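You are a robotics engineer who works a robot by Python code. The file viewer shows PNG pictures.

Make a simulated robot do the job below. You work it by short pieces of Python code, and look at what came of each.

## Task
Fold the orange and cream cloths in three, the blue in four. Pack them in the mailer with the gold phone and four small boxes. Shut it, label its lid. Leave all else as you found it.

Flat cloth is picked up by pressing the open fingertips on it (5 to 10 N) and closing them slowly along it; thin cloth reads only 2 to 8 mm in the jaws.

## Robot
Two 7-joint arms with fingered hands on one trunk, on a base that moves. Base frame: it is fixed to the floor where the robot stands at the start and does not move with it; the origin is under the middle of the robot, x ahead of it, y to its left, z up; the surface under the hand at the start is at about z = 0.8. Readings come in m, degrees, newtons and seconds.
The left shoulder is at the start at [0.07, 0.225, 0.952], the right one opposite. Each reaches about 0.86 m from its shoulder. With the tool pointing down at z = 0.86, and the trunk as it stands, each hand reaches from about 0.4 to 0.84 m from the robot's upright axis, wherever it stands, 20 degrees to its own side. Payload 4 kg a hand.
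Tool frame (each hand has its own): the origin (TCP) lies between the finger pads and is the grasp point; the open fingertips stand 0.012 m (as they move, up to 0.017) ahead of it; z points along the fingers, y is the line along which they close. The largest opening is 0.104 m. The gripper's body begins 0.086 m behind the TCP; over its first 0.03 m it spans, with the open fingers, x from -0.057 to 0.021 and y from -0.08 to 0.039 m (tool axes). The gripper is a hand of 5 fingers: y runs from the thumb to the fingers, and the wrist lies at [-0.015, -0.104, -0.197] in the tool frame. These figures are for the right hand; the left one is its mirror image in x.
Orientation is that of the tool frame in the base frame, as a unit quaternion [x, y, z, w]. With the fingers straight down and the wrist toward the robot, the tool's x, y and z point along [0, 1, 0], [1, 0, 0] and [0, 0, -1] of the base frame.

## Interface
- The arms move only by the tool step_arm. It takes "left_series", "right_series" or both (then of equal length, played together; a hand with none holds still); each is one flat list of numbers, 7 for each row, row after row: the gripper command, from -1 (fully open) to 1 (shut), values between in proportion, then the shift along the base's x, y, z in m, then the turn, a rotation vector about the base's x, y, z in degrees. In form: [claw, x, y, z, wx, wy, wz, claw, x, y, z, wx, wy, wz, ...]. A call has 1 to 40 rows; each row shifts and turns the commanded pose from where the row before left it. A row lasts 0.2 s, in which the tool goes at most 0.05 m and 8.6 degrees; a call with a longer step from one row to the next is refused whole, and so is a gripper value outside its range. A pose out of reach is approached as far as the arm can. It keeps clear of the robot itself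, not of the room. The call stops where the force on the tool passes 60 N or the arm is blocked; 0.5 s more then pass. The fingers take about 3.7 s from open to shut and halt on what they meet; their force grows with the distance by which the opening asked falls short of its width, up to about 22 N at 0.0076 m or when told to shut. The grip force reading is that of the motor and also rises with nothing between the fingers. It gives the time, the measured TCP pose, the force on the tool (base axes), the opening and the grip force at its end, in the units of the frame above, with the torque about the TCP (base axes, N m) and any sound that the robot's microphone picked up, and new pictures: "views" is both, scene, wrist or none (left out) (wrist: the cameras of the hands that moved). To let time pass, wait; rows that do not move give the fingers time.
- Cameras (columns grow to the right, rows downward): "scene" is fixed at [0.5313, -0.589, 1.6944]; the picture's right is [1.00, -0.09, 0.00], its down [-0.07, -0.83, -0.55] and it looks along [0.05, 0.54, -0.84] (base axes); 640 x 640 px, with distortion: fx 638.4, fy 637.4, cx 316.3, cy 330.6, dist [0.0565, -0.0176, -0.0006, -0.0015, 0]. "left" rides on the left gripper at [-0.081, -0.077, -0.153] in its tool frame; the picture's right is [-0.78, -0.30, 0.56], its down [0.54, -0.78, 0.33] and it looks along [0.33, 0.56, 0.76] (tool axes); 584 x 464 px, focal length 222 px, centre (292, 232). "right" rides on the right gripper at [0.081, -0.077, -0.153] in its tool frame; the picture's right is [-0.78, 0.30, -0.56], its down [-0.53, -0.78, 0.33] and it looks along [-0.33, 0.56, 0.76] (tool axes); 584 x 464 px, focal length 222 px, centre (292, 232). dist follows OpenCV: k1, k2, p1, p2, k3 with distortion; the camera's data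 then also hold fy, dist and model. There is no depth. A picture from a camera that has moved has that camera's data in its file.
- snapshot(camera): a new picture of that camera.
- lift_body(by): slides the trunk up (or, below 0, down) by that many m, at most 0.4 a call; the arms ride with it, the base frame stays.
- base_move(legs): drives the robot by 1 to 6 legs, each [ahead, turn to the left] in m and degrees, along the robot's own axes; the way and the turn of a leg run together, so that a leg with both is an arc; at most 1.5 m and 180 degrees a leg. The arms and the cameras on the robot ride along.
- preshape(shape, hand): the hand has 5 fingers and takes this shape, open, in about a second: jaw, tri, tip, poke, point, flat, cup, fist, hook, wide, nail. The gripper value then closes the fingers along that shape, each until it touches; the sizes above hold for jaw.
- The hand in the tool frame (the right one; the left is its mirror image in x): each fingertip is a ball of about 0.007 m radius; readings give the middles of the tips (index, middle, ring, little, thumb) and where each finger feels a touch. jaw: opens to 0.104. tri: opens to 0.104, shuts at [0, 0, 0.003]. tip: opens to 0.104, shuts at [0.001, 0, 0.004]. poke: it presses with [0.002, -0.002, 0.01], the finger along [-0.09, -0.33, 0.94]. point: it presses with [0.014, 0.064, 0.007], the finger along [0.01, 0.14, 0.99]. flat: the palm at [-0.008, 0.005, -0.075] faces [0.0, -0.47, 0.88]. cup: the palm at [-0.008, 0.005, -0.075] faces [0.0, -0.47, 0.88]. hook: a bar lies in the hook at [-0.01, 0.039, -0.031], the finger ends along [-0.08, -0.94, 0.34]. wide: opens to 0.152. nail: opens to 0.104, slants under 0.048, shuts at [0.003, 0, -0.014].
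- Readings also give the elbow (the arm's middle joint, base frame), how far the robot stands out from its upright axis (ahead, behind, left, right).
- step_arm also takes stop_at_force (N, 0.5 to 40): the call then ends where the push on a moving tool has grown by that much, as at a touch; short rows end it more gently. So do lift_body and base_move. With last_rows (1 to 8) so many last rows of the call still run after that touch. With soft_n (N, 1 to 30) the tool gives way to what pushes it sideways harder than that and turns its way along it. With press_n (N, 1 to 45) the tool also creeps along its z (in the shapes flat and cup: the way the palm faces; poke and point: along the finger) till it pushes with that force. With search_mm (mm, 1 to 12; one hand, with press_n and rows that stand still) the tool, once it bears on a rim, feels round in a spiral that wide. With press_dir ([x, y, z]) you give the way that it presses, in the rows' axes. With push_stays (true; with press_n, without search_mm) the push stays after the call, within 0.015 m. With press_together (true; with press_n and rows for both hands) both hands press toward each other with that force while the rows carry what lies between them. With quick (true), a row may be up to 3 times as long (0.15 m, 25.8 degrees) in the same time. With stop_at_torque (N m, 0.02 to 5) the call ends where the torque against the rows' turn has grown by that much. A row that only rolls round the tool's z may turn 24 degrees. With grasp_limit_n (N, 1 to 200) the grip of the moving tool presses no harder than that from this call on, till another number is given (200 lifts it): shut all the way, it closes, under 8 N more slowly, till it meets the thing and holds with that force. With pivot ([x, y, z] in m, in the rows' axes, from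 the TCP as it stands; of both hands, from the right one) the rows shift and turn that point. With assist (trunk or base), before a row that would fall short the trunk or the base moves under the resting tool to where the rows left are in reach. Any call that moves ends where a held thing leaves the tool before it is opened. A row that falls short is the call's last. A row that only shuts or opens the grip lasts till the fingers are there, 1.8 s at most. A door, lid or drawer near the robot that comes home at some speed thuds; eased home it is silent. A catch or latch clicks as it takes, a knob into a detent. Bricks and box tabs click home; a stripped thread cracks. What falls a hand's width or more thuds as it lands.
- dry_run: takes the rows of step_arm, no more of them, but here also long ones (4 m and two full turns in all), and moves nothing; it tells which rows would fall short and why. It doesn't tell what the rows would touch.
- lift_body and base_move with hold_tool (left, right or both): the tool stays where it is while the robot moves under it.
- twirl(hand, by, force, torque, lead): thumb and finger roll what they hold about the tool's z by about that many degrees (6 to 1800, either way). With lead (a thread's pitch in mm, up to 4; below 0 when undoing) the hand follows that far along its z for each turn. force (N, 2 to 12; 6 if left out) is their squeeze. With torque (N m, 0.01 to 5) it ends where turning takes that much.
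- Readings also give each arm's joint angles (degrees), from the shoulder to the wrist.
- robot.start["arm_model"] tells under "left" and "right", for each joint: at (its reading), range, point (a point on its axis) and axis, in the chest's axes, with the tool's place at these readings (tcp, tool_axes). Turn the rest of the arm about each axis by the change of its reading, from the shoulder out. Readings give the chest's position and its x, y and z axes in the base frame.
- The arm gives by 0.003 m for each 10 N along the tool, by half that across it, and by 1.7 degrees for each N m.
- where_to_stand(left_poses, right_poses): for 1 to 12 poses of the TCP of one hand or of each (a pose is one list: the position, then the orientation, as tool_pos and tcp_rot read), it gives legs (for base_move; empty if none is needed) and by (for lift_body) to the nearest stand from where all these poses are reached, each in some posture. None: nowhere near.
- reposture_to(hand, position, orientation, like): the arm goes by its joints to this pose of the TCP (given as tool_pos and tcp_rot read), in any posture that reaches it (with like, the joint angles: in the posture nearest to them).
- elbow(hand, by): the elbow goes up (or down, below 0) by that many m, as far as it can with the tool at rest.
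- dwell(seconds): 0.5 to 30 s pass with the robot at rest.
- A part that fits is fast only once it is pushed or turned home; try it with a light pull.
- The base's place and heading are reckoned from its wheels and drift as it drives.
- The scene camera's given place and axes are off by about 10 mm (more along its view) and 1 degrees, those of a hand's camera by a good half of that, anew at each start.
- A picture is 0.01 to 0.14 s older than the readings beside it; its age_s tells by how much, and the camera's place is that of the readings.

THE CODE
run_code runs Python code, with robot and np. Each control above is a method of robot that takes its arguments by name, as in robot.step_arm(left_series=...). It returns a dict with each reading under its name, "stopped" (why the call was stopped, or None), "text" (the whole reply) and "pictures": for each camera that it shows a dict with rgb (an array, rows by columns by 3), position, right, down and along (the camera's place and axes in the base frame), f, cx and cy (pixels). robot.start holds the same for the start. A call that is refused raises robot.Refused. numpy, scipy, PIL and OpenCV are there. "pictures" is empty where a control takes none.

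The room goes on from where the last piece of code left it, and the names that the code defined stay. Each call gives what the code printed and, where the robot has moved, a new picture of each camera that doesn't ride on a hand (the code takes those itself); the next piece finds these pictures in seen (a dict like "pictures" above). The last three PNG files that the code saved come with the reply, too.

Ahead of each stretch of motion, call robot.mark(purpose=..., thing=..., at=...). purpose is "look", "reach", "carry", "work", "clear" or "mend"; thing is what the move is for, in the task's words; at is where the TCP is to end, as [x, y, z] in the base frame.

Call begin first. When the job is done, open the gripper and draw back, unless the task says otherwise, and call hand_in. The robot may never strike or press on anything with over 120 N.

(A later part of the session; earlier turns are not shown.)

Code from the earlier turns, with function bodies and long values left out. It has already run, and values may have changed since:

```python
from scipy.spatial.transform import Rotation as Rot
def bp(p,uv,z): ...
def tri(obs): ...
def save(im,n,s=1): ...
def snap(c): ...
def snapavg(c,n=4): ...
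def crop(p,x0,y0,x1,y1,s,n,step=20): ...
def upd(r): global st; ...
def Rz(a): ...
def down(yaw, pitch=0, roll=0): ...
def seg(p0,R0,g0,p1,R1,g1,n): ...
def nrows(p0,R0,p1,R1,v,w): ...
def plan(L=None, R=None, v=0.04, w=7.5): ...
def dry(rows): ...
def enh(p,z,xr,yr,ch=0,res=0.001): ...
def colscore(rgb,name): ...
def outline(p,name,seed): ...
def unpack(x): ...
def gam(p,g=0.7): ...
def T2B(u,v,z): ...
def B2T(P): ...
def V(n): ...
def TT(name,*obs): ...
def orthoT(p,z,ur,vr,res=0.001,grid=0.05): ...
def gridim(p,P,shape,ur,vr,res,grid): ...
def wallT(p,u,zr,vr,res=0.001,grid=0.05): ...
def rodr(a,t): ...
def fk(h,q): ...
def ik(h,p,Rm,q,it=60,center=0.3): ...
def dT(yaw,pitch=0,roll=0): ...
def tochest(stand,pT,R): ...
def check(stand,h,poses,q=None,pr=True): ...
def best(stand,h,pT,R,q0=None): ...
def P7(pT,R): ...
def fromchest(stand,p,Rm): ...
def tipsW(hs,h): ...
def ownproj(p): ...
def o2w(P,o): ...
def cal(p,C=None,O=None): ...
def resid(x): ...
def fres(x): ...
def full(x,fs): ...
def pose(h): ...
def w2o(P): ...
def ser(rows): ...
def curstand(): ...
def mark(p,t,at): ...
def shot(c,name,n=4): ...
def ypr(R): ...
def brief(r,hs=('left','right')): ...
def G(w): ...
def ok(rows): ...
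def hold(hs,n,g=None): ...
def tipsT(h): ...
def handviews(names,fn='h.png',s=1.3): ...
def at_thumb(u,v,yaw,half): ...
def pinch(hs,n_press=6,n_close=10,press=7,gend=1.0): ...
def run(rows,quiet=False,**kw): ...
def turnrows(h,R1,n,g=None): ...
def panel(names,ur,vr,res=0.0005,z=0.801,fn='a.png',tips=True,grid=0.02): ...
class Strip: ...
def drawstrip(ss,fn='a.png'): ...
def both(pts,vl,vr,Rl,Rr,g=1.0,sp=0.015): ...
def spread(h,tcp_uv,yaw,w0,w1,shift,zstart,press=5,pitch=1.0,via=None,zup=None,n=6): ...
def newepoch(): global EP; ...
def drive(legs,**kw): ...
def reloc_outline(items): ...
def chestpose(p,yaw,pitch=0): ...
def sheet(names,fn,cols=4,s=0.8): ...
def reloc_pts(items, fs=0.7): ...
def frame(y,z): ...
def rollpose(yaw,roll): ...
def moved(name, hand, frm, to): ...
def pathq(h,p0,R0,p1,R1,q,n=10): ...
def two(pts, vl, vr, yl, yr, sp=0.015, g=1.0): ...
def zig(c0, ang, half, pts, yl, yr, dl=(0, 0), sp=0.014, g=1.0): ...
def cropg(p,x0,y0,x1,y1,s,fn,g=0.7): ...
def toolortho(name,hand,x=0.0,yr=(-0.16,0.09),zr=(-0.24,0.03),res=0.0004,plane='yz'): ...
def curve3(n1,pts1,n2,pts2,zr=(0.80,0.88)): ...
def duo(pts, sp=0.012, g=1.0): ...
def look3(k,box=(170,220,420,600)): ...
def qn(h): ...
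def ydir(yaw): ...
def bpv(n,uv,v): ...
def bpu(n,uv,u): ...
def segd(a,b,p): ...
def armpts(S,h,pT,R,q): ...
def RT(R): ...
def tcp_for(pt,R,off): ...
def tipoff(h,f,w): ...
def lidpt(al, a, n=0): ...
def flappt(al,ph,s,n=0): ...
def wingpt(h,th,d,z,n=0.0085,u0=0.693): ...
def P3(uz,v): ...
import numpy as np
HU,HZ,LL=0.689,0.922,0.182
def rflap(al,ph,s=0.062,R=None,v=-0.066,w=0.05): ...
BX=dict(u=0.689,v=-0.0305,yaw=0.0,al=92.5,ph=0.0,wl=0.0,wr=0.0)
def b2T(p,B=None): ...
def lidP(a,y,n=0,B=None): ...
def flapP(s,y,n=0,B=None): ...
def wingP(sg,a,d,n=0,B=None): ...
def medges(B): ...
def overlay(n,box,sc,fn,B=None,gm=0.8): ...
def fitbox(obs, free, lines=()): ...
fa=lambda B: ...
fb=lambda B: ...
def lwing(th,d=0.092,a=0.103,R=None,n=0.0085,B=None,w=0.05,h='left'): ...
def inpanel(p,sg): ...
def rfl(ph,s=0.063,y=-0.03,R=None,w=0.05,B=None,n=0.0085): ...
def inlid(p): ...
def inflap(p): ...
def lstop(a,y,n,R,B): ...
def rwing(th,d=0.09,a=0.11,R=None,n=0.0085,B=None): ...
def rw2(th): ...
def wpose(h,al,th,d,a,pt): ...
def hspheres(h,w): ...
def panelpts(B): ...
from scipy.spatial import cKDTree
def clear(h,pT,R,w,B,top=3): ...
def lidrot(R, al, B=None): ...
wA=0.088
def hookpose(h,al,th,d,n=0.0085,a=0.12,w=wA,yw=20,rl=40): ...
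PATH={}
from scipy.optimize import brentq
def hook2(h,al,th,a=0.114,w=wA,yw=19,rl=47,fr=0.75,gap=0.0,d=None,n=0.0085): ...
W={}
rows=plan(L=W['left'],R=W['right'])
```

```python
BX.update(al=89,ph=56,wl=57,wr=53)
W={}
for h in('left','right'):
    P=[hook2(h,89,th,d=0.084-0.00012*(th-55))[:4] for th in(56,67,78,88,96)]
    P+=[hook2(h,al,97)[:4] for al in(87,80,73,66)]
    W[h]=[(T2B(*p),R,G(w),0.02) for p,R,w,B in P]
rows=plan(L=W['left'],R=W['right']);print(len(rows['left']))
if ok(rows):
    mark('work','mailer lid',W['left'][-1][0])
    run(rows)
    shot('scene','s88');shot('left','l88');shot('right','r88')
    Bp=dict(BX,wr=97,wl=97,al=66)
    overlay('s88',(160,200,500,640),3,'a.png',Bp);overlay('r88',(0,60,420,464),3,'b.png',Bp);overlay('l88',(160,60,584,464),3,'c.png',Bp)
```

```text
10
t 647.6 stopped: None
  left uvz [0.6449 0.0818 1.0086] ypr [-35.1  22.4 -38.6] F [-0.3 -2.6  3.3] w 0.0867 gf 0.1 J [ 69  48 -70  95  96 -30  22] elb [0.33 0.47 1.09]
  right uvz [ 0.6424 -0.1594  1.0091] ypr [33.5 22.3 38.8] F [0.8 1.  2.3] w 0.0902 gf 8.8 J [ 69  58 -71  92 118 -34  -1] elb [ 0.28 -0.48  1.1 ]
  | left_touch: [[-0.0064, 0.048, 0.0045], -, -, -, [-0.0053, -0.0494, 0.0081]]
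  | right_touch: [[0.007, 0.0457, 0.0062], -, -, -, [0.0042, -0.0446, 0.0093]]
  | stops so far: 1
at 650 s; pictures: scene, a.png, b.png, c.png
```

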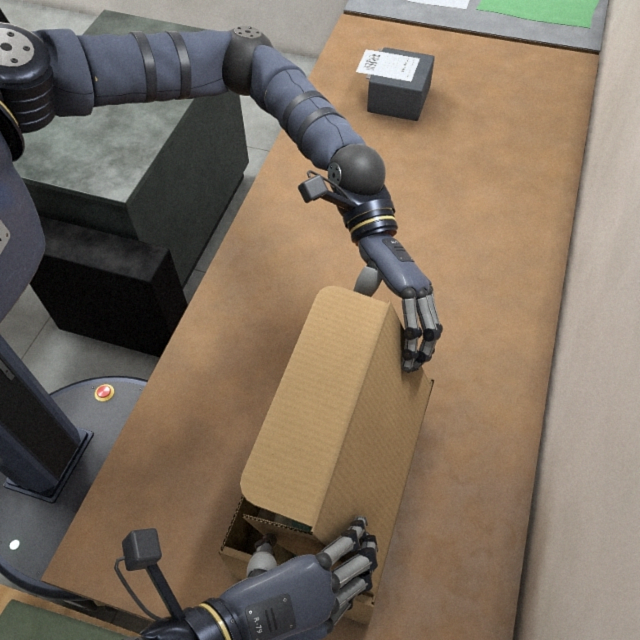

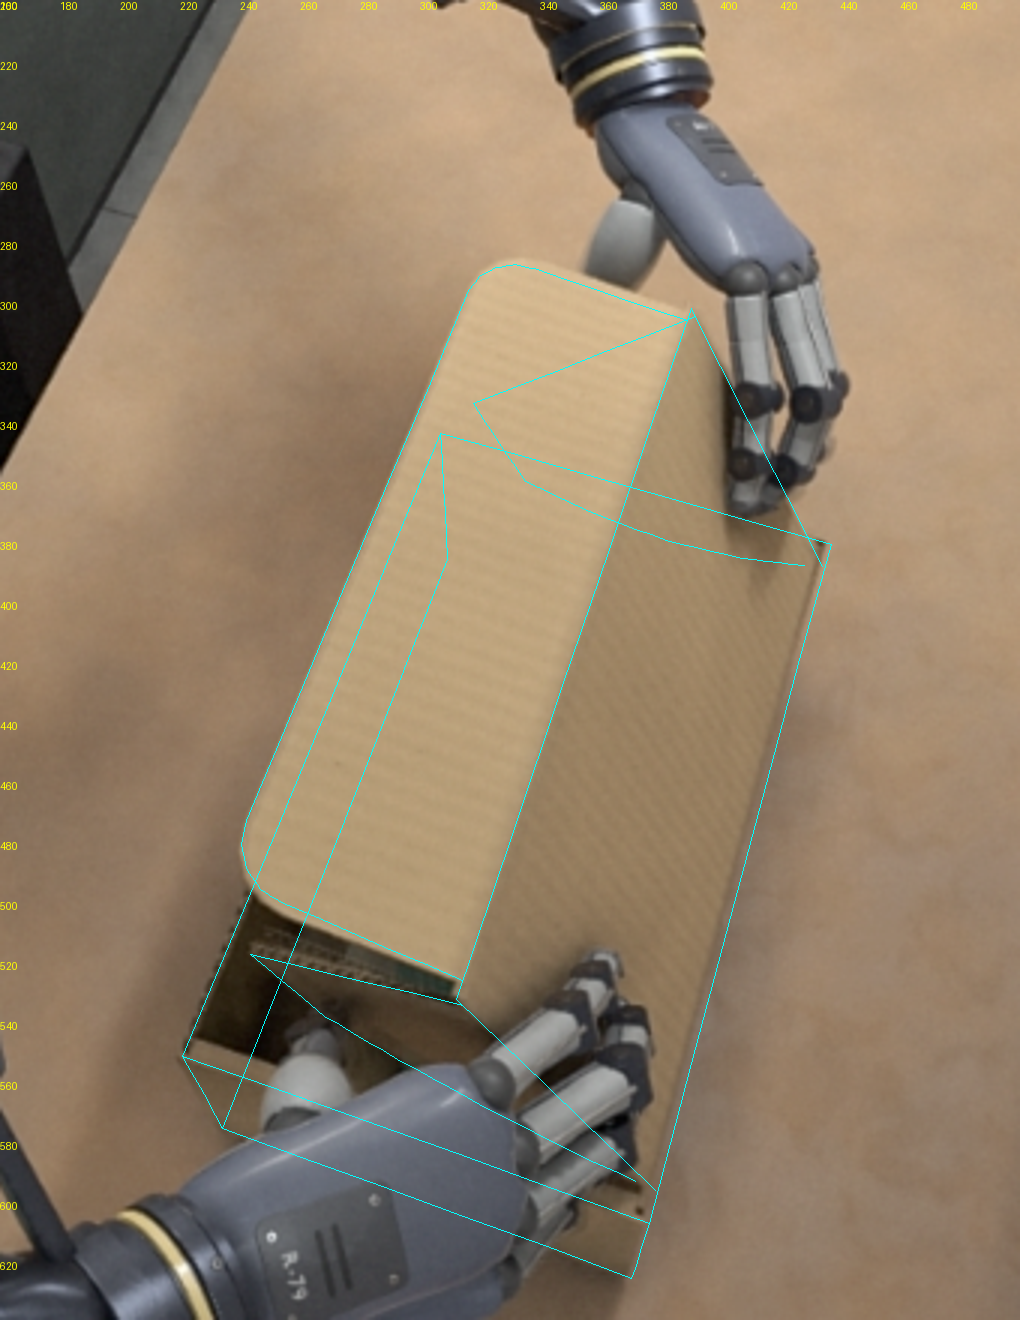

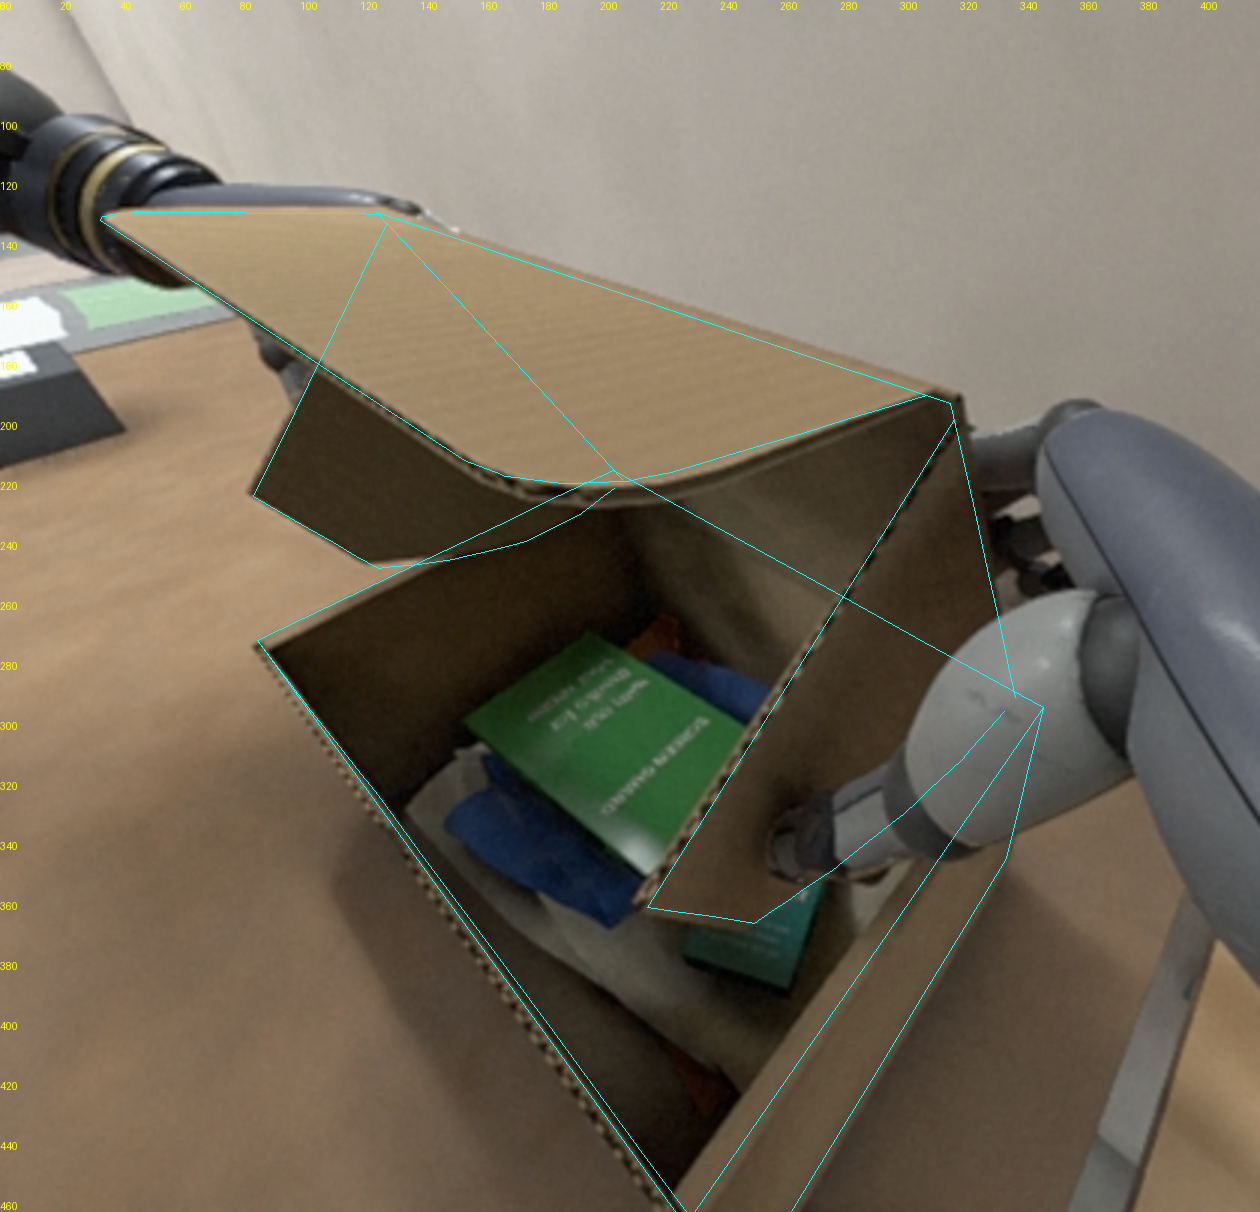

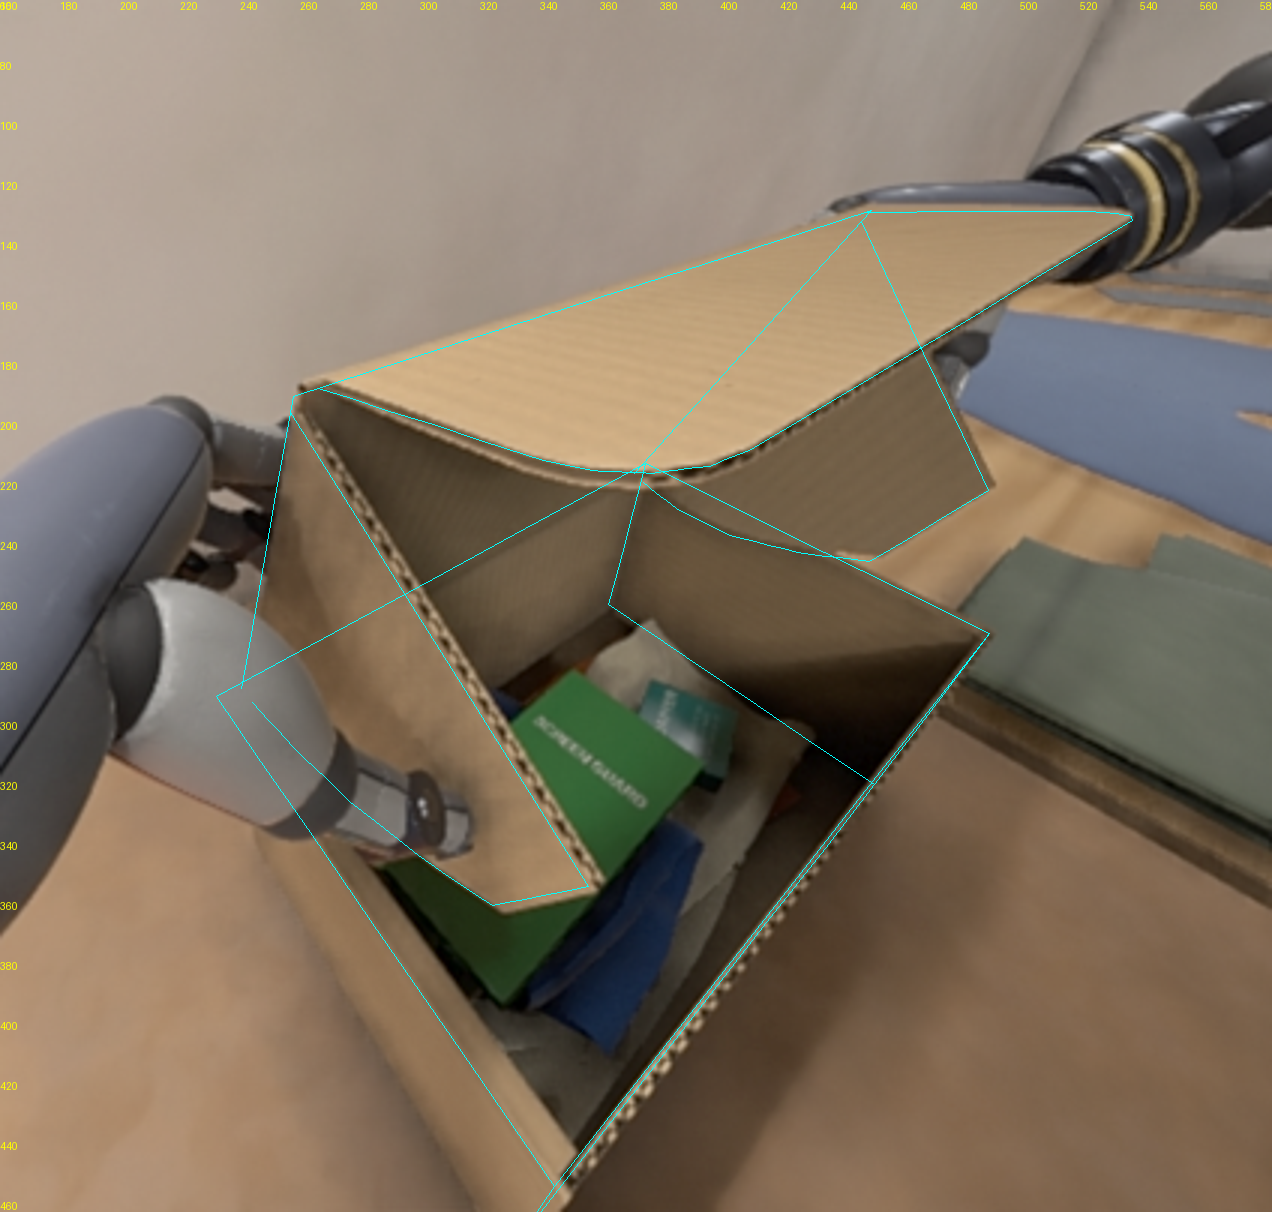

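```python
wS=0.07
def straddle(al,ph,s=0.05,gap=0.0,n=0.0085,w=wS,y=0.0):
    B=dict(BX,al=al,ph=ph,wl=89,wr=89);T=flapP(s,y,n,B);o=lidP(0,0,0,B);nn=lidP(0,0,1,B)-o
    def g(pt):
        R=dT(BX['yaw'],pt);return (tcp_for(T,R,tipoff('right','t',w))+RT(R).apply(tipoff('right','m',w))-o)@nn-0.0085-gap
    pt=brentq(g,-60,60);R=dT(BX['yaw'],pt);p=tcp_for(T,R,tipoff('right','t',w))
    af=(p+RT(R).apply(tipoff('right','m',w))-o)@(lidP(1,0,0,B)-o)
    return p,R,w,B,pt,af
def handgap(pa,Ra,wa,pb,Rb,wb):
    A=hspheres('left',wa);Bq=hspheres('right',wb);PA=np.array([pa+RT(Ra).apply(s[1]) for s in A]);PB=np.array([pb+RT(Rb).apply(s[1]) for s in Bq])
    D=np.linalg.norm(PA[:,None]-PB[None],axis=2)-np.array([s[2] for s in A])[:,None]-np.array([s[2] for s in Bq])[None];i,j=np.unravel_index(D.argmin(),D.shape);return round(D.min(),3),A[i][0],Bq[j][0]
hl=hook2('left',48,95);hr=hook2('right',48,95);B48=dict(BX,al=48,wl=89,wr=89)
P=[(hr[0]+[0.003,-0.028,0.016],hr[1],0.094,B48),(np.array([0.605,-0.20,1.055]),dT(24,14,24),0.084,B48),(np.array([0.597,-0.125,1.09]),dT(8,0,9),0.074,B48)]
q=straddle(48,56,0.052,0.02,0.018);P.append(q[:4])
for p,R,w,B in P: print(p.round(3),clear('right',p,R,w,B,4),handgap(*hl[:3],p,R,w))
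Q=[straddle(*a) for a in[(48,56,0.052,0.014),(48,70,0.051,0.007),(48,85,0.05,0.002),(46,98,0.049),(42,107,0.048),(35,111,0.048),(28,111,0.048),(22,108,0.047)]]
for p,R,w,B,pt,af in Q: print(p.round(3),B['al'],B['ph'],round(pt,1),round(af,3),clear('right',p,R,w,B,4),handgap(*hl[:3],p,R,w),'tip',(flapP(0.081,0,0,B)-b2T([0,0,0.925])).round(4))
check(curstand(),'right',[hr[:2]]+[(p[0],p[1]) for p in P+Q],qn('right'))
```

```text
[ 0.625 -0.19   0.993] lid/i0 16 wr/m0 17 box/t0 37 flap/i2 50 (np.float64(0.213), 'i0', 'i0')
[ 0.605 -0.2    1.055] wr/i0 33 lid/i0 33 flap/t0 38 box/t0 113 (np.float64(0.233), 'i0', 'i0')
[ 0.597 -0.125  1.09 ] flap/t0 28 lid/i0 41 wr/r0 52 box/t0 156 (np.float64(0.18), 'i0', 'i0')
[ 0.59  -0.038  1.07 ] flap/t0 10 lid/m0 20 wr/l0 95 wl/i0 126 (np.float64(0.103), 'i0', 'i0')
[ 0.591 -0.038  1.06 ] 48 56 -1.6 0.159 flap/t0 0 lid/m0 14 wr/l0 92 wl/i0 124 (np.float64(0.098), 'i0', 'i0') tip [-0.202   0.0025  0.121 ]
[ 0.593 -0.038  1.048] 48 70 -1.9 0.148 flap/t0 0 lid/m0 7 wr/l0 90 box/t0 115 (np.float64(0.091), 'i0', 'i0') tip [-0.1969  0.0024  0.1019]
[ 0.599 -0.038  1.035] 48 85 -2.8 0.134 flap/t0 0 lid/m0 2 wr/l0 89 box/t0 104 (np.float64(0.086), 'i0', 'i0') tip [-0.1865  0.0023  0.0835]
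[ 0.602 -0.039  1.021] 46 98 -2.1 0.122 lid/m0 0 flap/t0 0 wr/l0 88 box/t0 90 (np.float64(0.082), 'i0', 'i0') tip [-0.1763  0.0022  0.0641]
[ 0.602 -0.039  1.007] 42 107 0.7 0.113 flap/t0 0 lid/m0 0 box/t0 75 wr/l0 88 (np.float64(0.08), 'i0', 'i1') tip [-0.1695  0.0021  0.0454]
[ 0.596 -0.038  0.99 ] 35 111 7.2 0.109 flap/t0 0 lid/m0 0 box/t0 52 wr/l0 88 (np.float64(0.069), 'cam', 'cam') tip [-0.1687  0.0021  0.0228]
[ 0.588 -0.038  0.974] 28 111 14.2 0.109 flap/t0 0 lid/m0 0 box/t0 30 wr/l0 88 (np.float64(0.063), 'cam', 'cam') tip [-0.1706  0.0021  0.002 ]
[ 0.581 -0.038  0.961] 22 108 19.7 0.111 lid/m0 0 flap/t0 0 box/t0 13 wr/l0 88 (np.float64(0.066), 'cam', 'cam') tip [-0.1744  0.0021 -0.0156]
right [ 0.622 -0.162  0.977] m 45 j4 q [ 50.  60. -57.  99. 118. -24. -17.] elb [ 0.24 -0.49  1.06] wr [ 0.51 -0.34  1.06] wr_c [ 0.49 -0.35 -0.11]
right [ 0.625 -0.19   0.993] m 46 j5 q [ 46.  60. -47.  97. 118. -31. -18.] elb [ 0.23 -0.49  1.05] wr [ 0.52 -0.37  1.07] wr_c [ 0.49 -0.38 -0.09]
right [ 0.605 -0.2    1.055] m 39 j4 q [ 72.  64. -61. 105.  91. -50.  24.] elb [ 0.25 -0.5   1.13] wr [ 0.5  -0.34  1.2 ] wr_c [ 0.47 -0.34  0.04]
right [ 0.597 -0.125  1.09 ] m 38 j6 q [ 95.  45. -76. 106.  74. -77.  56.] elb [ 0.34 -0.44  1.19] wr [ 0.5  -0.18  1.28] wr_c [ 0.47 -0.19  0.12]
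right [ 0.59  -0.038  1.07 ] m 32 j6 q [108.  27. -93. 102.  71. -83.  77.] elb [ 0.39 -0.35  1.26] wr [ 0.49 -0.05  1.27] wr_c [ 0.46 -0.06  0.1 ]
right [ 0.591 -0.038  1.06 ] m 36 j6 q [110.  26. -97. 102.  73. -79.  78.] elb [ 0.39 -0.34  1.27] wr [ 0.49 -0.05  1.26] wr_c [ 0.46 -0.06  0.1 ]
right [ 0.593 -0.038  1.048] m 37 j6 q [109.  26. -99. 102.  72. -78.  79.] elb [ 0.39 -0.34  1.26] wr [ 0.5  -0.05  1.25] wr_c [ 0.46 -0.06  0.08]
right [ 0.599 -0.038  1.035] m 38 j6 q [ 108.   26. -100.  100.   72.  -77.   78.] elb [ 0.39 -0.34  1.26] wr [ 0.5  -0.05  1.24] wr_c [ 0.47 -0.06  0.07]
right [ 0.602 -0.039  1.021] m 39 j6 q [ 106.   26. -100.  101.   69.  -76.   79.] elb [ 0.39 -0.34  1.25] wr [ 0.51 -0.05  1.22] wr_c [ 0.47 -0.06  0.06]
right [ 0.602 -0.039  1.007] m 39 j6 q [ 104.   26. -100.  103.   64.  -76.   82.] elb [ 0.39 -0.34  1.23] wr [ 0.5  -0.05  1.2 ] wr_c [ 0.46 -0.06  0.04]
right [ 0.596 -0.038  0.99 ] m 34 j4 q [ 101.   27. -101.  110.   52.  -77.   90.] elb [ 0.4  -0.35  1.22] wr [ 0.47 -0.05  1.17] wr_c [ 0.44 -0.06  0.01]
right [ 0.588 -0.038  0.974] m 29 j4 q [  97.   28. -103.  115.   40.  -80.   96.] elb [ 0.4  -0.35  1.2 ] wr [ 0.44 -0.05  1.14] wr_c [ 0.41 -0.06 -0.03]
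right [ 0.581 -0.038  0.961] m 25 j4 q [  93.   28. -103.  119.   29.  -84.  100.] elb [ 0.4  -0.35  1.18] wr [ 0.42 -0.05  1.11] wr_c [ 0.38 -0.06 -0.05]
at 650 s; pictures: none, as the robot has not moved
```

```python
W={}
for h in('left','right'):
    W[h]=[(T2B(*p),R,G(w),0.02) for p,R,w,B,d in[hook2(h,al,th) for al,th in((60,97),(54,96),(48,95))]]
W['right']+=[(T2B(*p),R,G(w),0.035) for p,R,w,B in P]
W['left']+=[W['left'][-1]]*len(P)
rows=plan(L=W['left'],R=W['right']);print(len(rows['left']))
if ok(rows):
    mark('work','mailer lid',W['right'][-1][0])
    run(rows)
    shot('scene','s89');shot('left','l89');shot('right','r89')
    BX.update(wr=89,wl=95,al=48)
    overlay('s89',(160,200,500,640),3,'a.png');overlay('r89',(0,60,420,464),3,'b.png');overlay('l89',(160,60,584,464),3,'c.png')
```

```text
14
t 653.7 stopped: None
  left uvz [0.6249 0.0845 0.9772] ypr [-42.2  34.9 -30.5] F [-0.2 -2.6  2.8] w 0.0893 gf 2.2 J [ 63  52 -74 103  85 -14  20] elb [0.3  0.49 1.07]
  right uvz [ 0.5884 -0.0363  1.0704] ypr [-0.5 -1.2  0.1] F [-1.1 -0.6 -1.2] w 0.0714 gf 0.0 J [104  27 -89 102  69 -86  76] elb [ 0.39 -0.34  1.24]
  | left_touch: [[-0.0072, 0.0445, 0.0059], [0.0095, 0.043, 0.0072], [0.0263, 0.0393, 0.0014], -, [-0.0038, -0.0469, 0.0092]]
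  | stops so far: 1
at 654 s; pictures: scene, a.png, b.png, c.png
```

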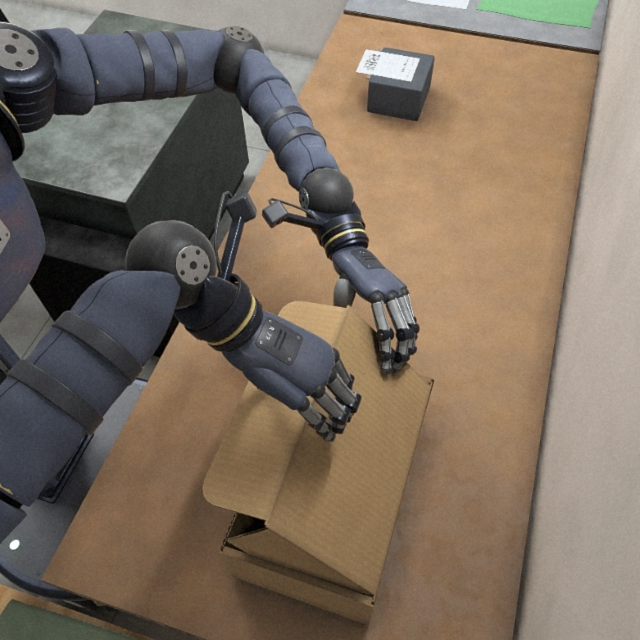

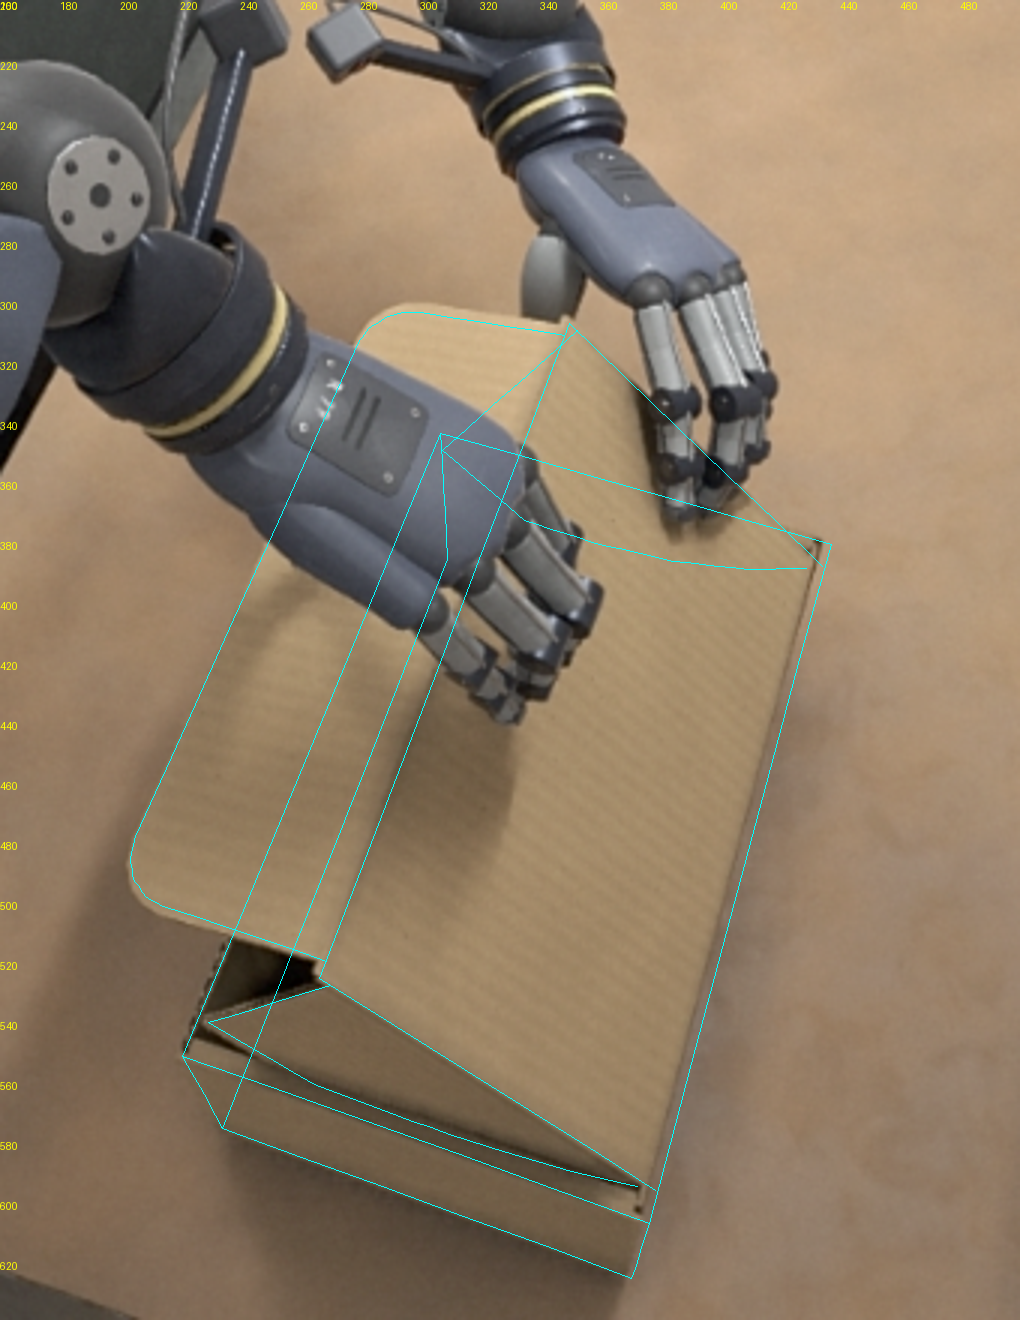

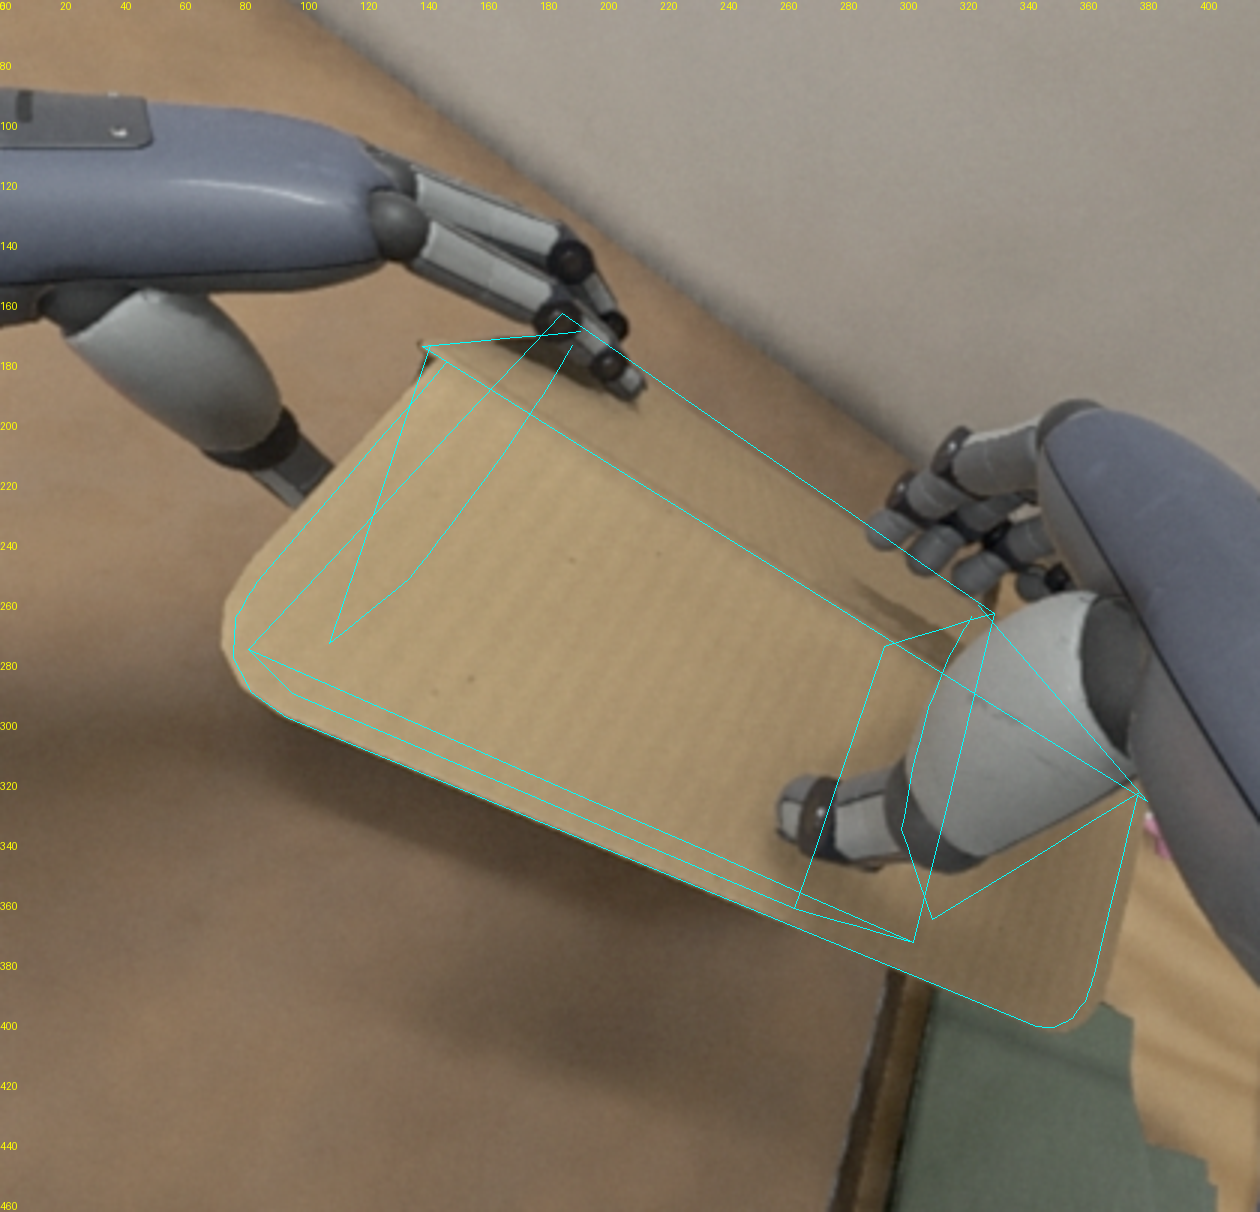

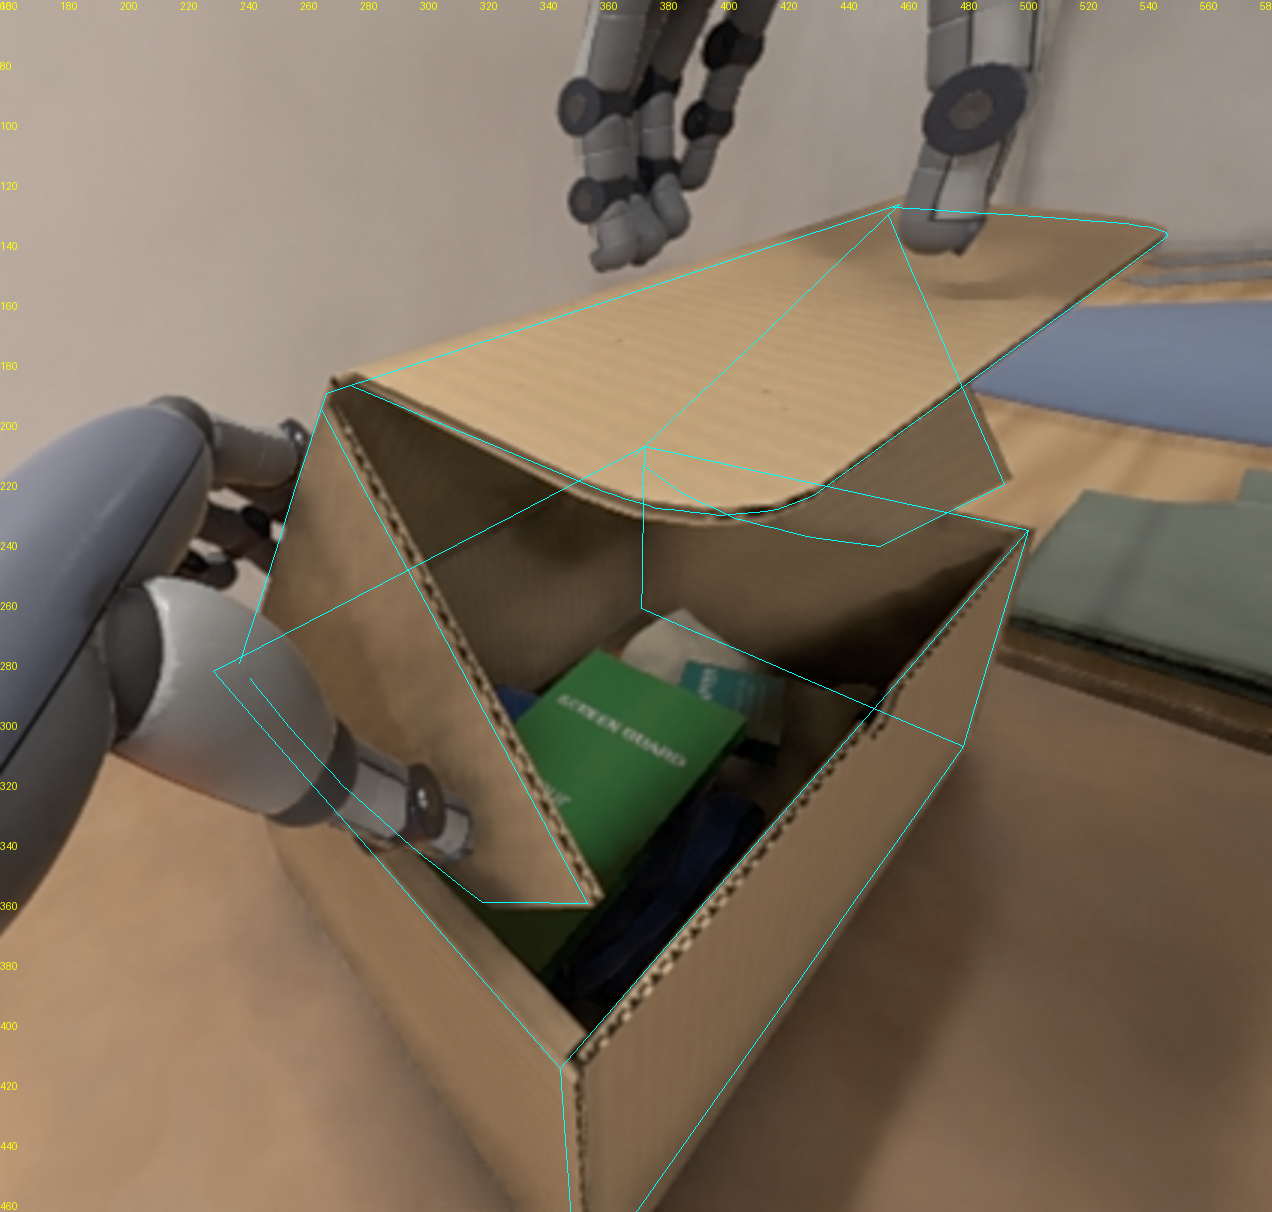

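```python
pL,RLc=pose('left');pLT=B2T(pL)
R=[(T2B(*p),R_,G(w),0.016) for p,R_,w,B,pt,af in Q[:6]]
L=[(pL,RLc,G(wA))]*4+[(T2B(*(pLT+[0.002,0.018,0.010])),RLc,G(0.094)),(T2B(*(pLT+[0.0,0.042,0.022])),RLc,G(0.094))]
rows=plan(L=L,R=R);print(len(rows['left']))
if ok(rows):
    mark('work','mailer front flap',R[-1][0])
    run(rows)
    shot('scene','s90');shot('left','l90');shot('right','r90')
    BX.update(wr=89,wl=89,al=35,ph=111)
    overlay('s90',(160,200,500,640),3,'a.png');overlay('r90',(0,60,420,464),3,'b.png');overlay('l90',(160,60,584,464),3,'c.png')
```

```text
7
t 655.9 stopped: None
  left uvz [0.6241 0.1261 0.9985] ypr [-42.1  34.8 -30.6] F [-1.9 -4.5 -0.4] w 0.0945 gf 0.1 J [ 61  57 -67 103 102 -19   3] elb [0.28 0.5  1.08]
  right uvz [ 0.595  -0.0383  0.9908] ypr [-0.8  7.2  0.2] F [-3.  -1.1  4. ] w 0.0701 gf 0.0 J [ 97  28 -96 110  50 -80  87] elb [ 0.4  -0.35  1.2 ]
  | right_touch: [-, -, -, -, [-0.0003, -0.0379, 0.0055]]
  | stops so far: 1
at 656 s; pictures: scene, a.png, b.png, c.png
```

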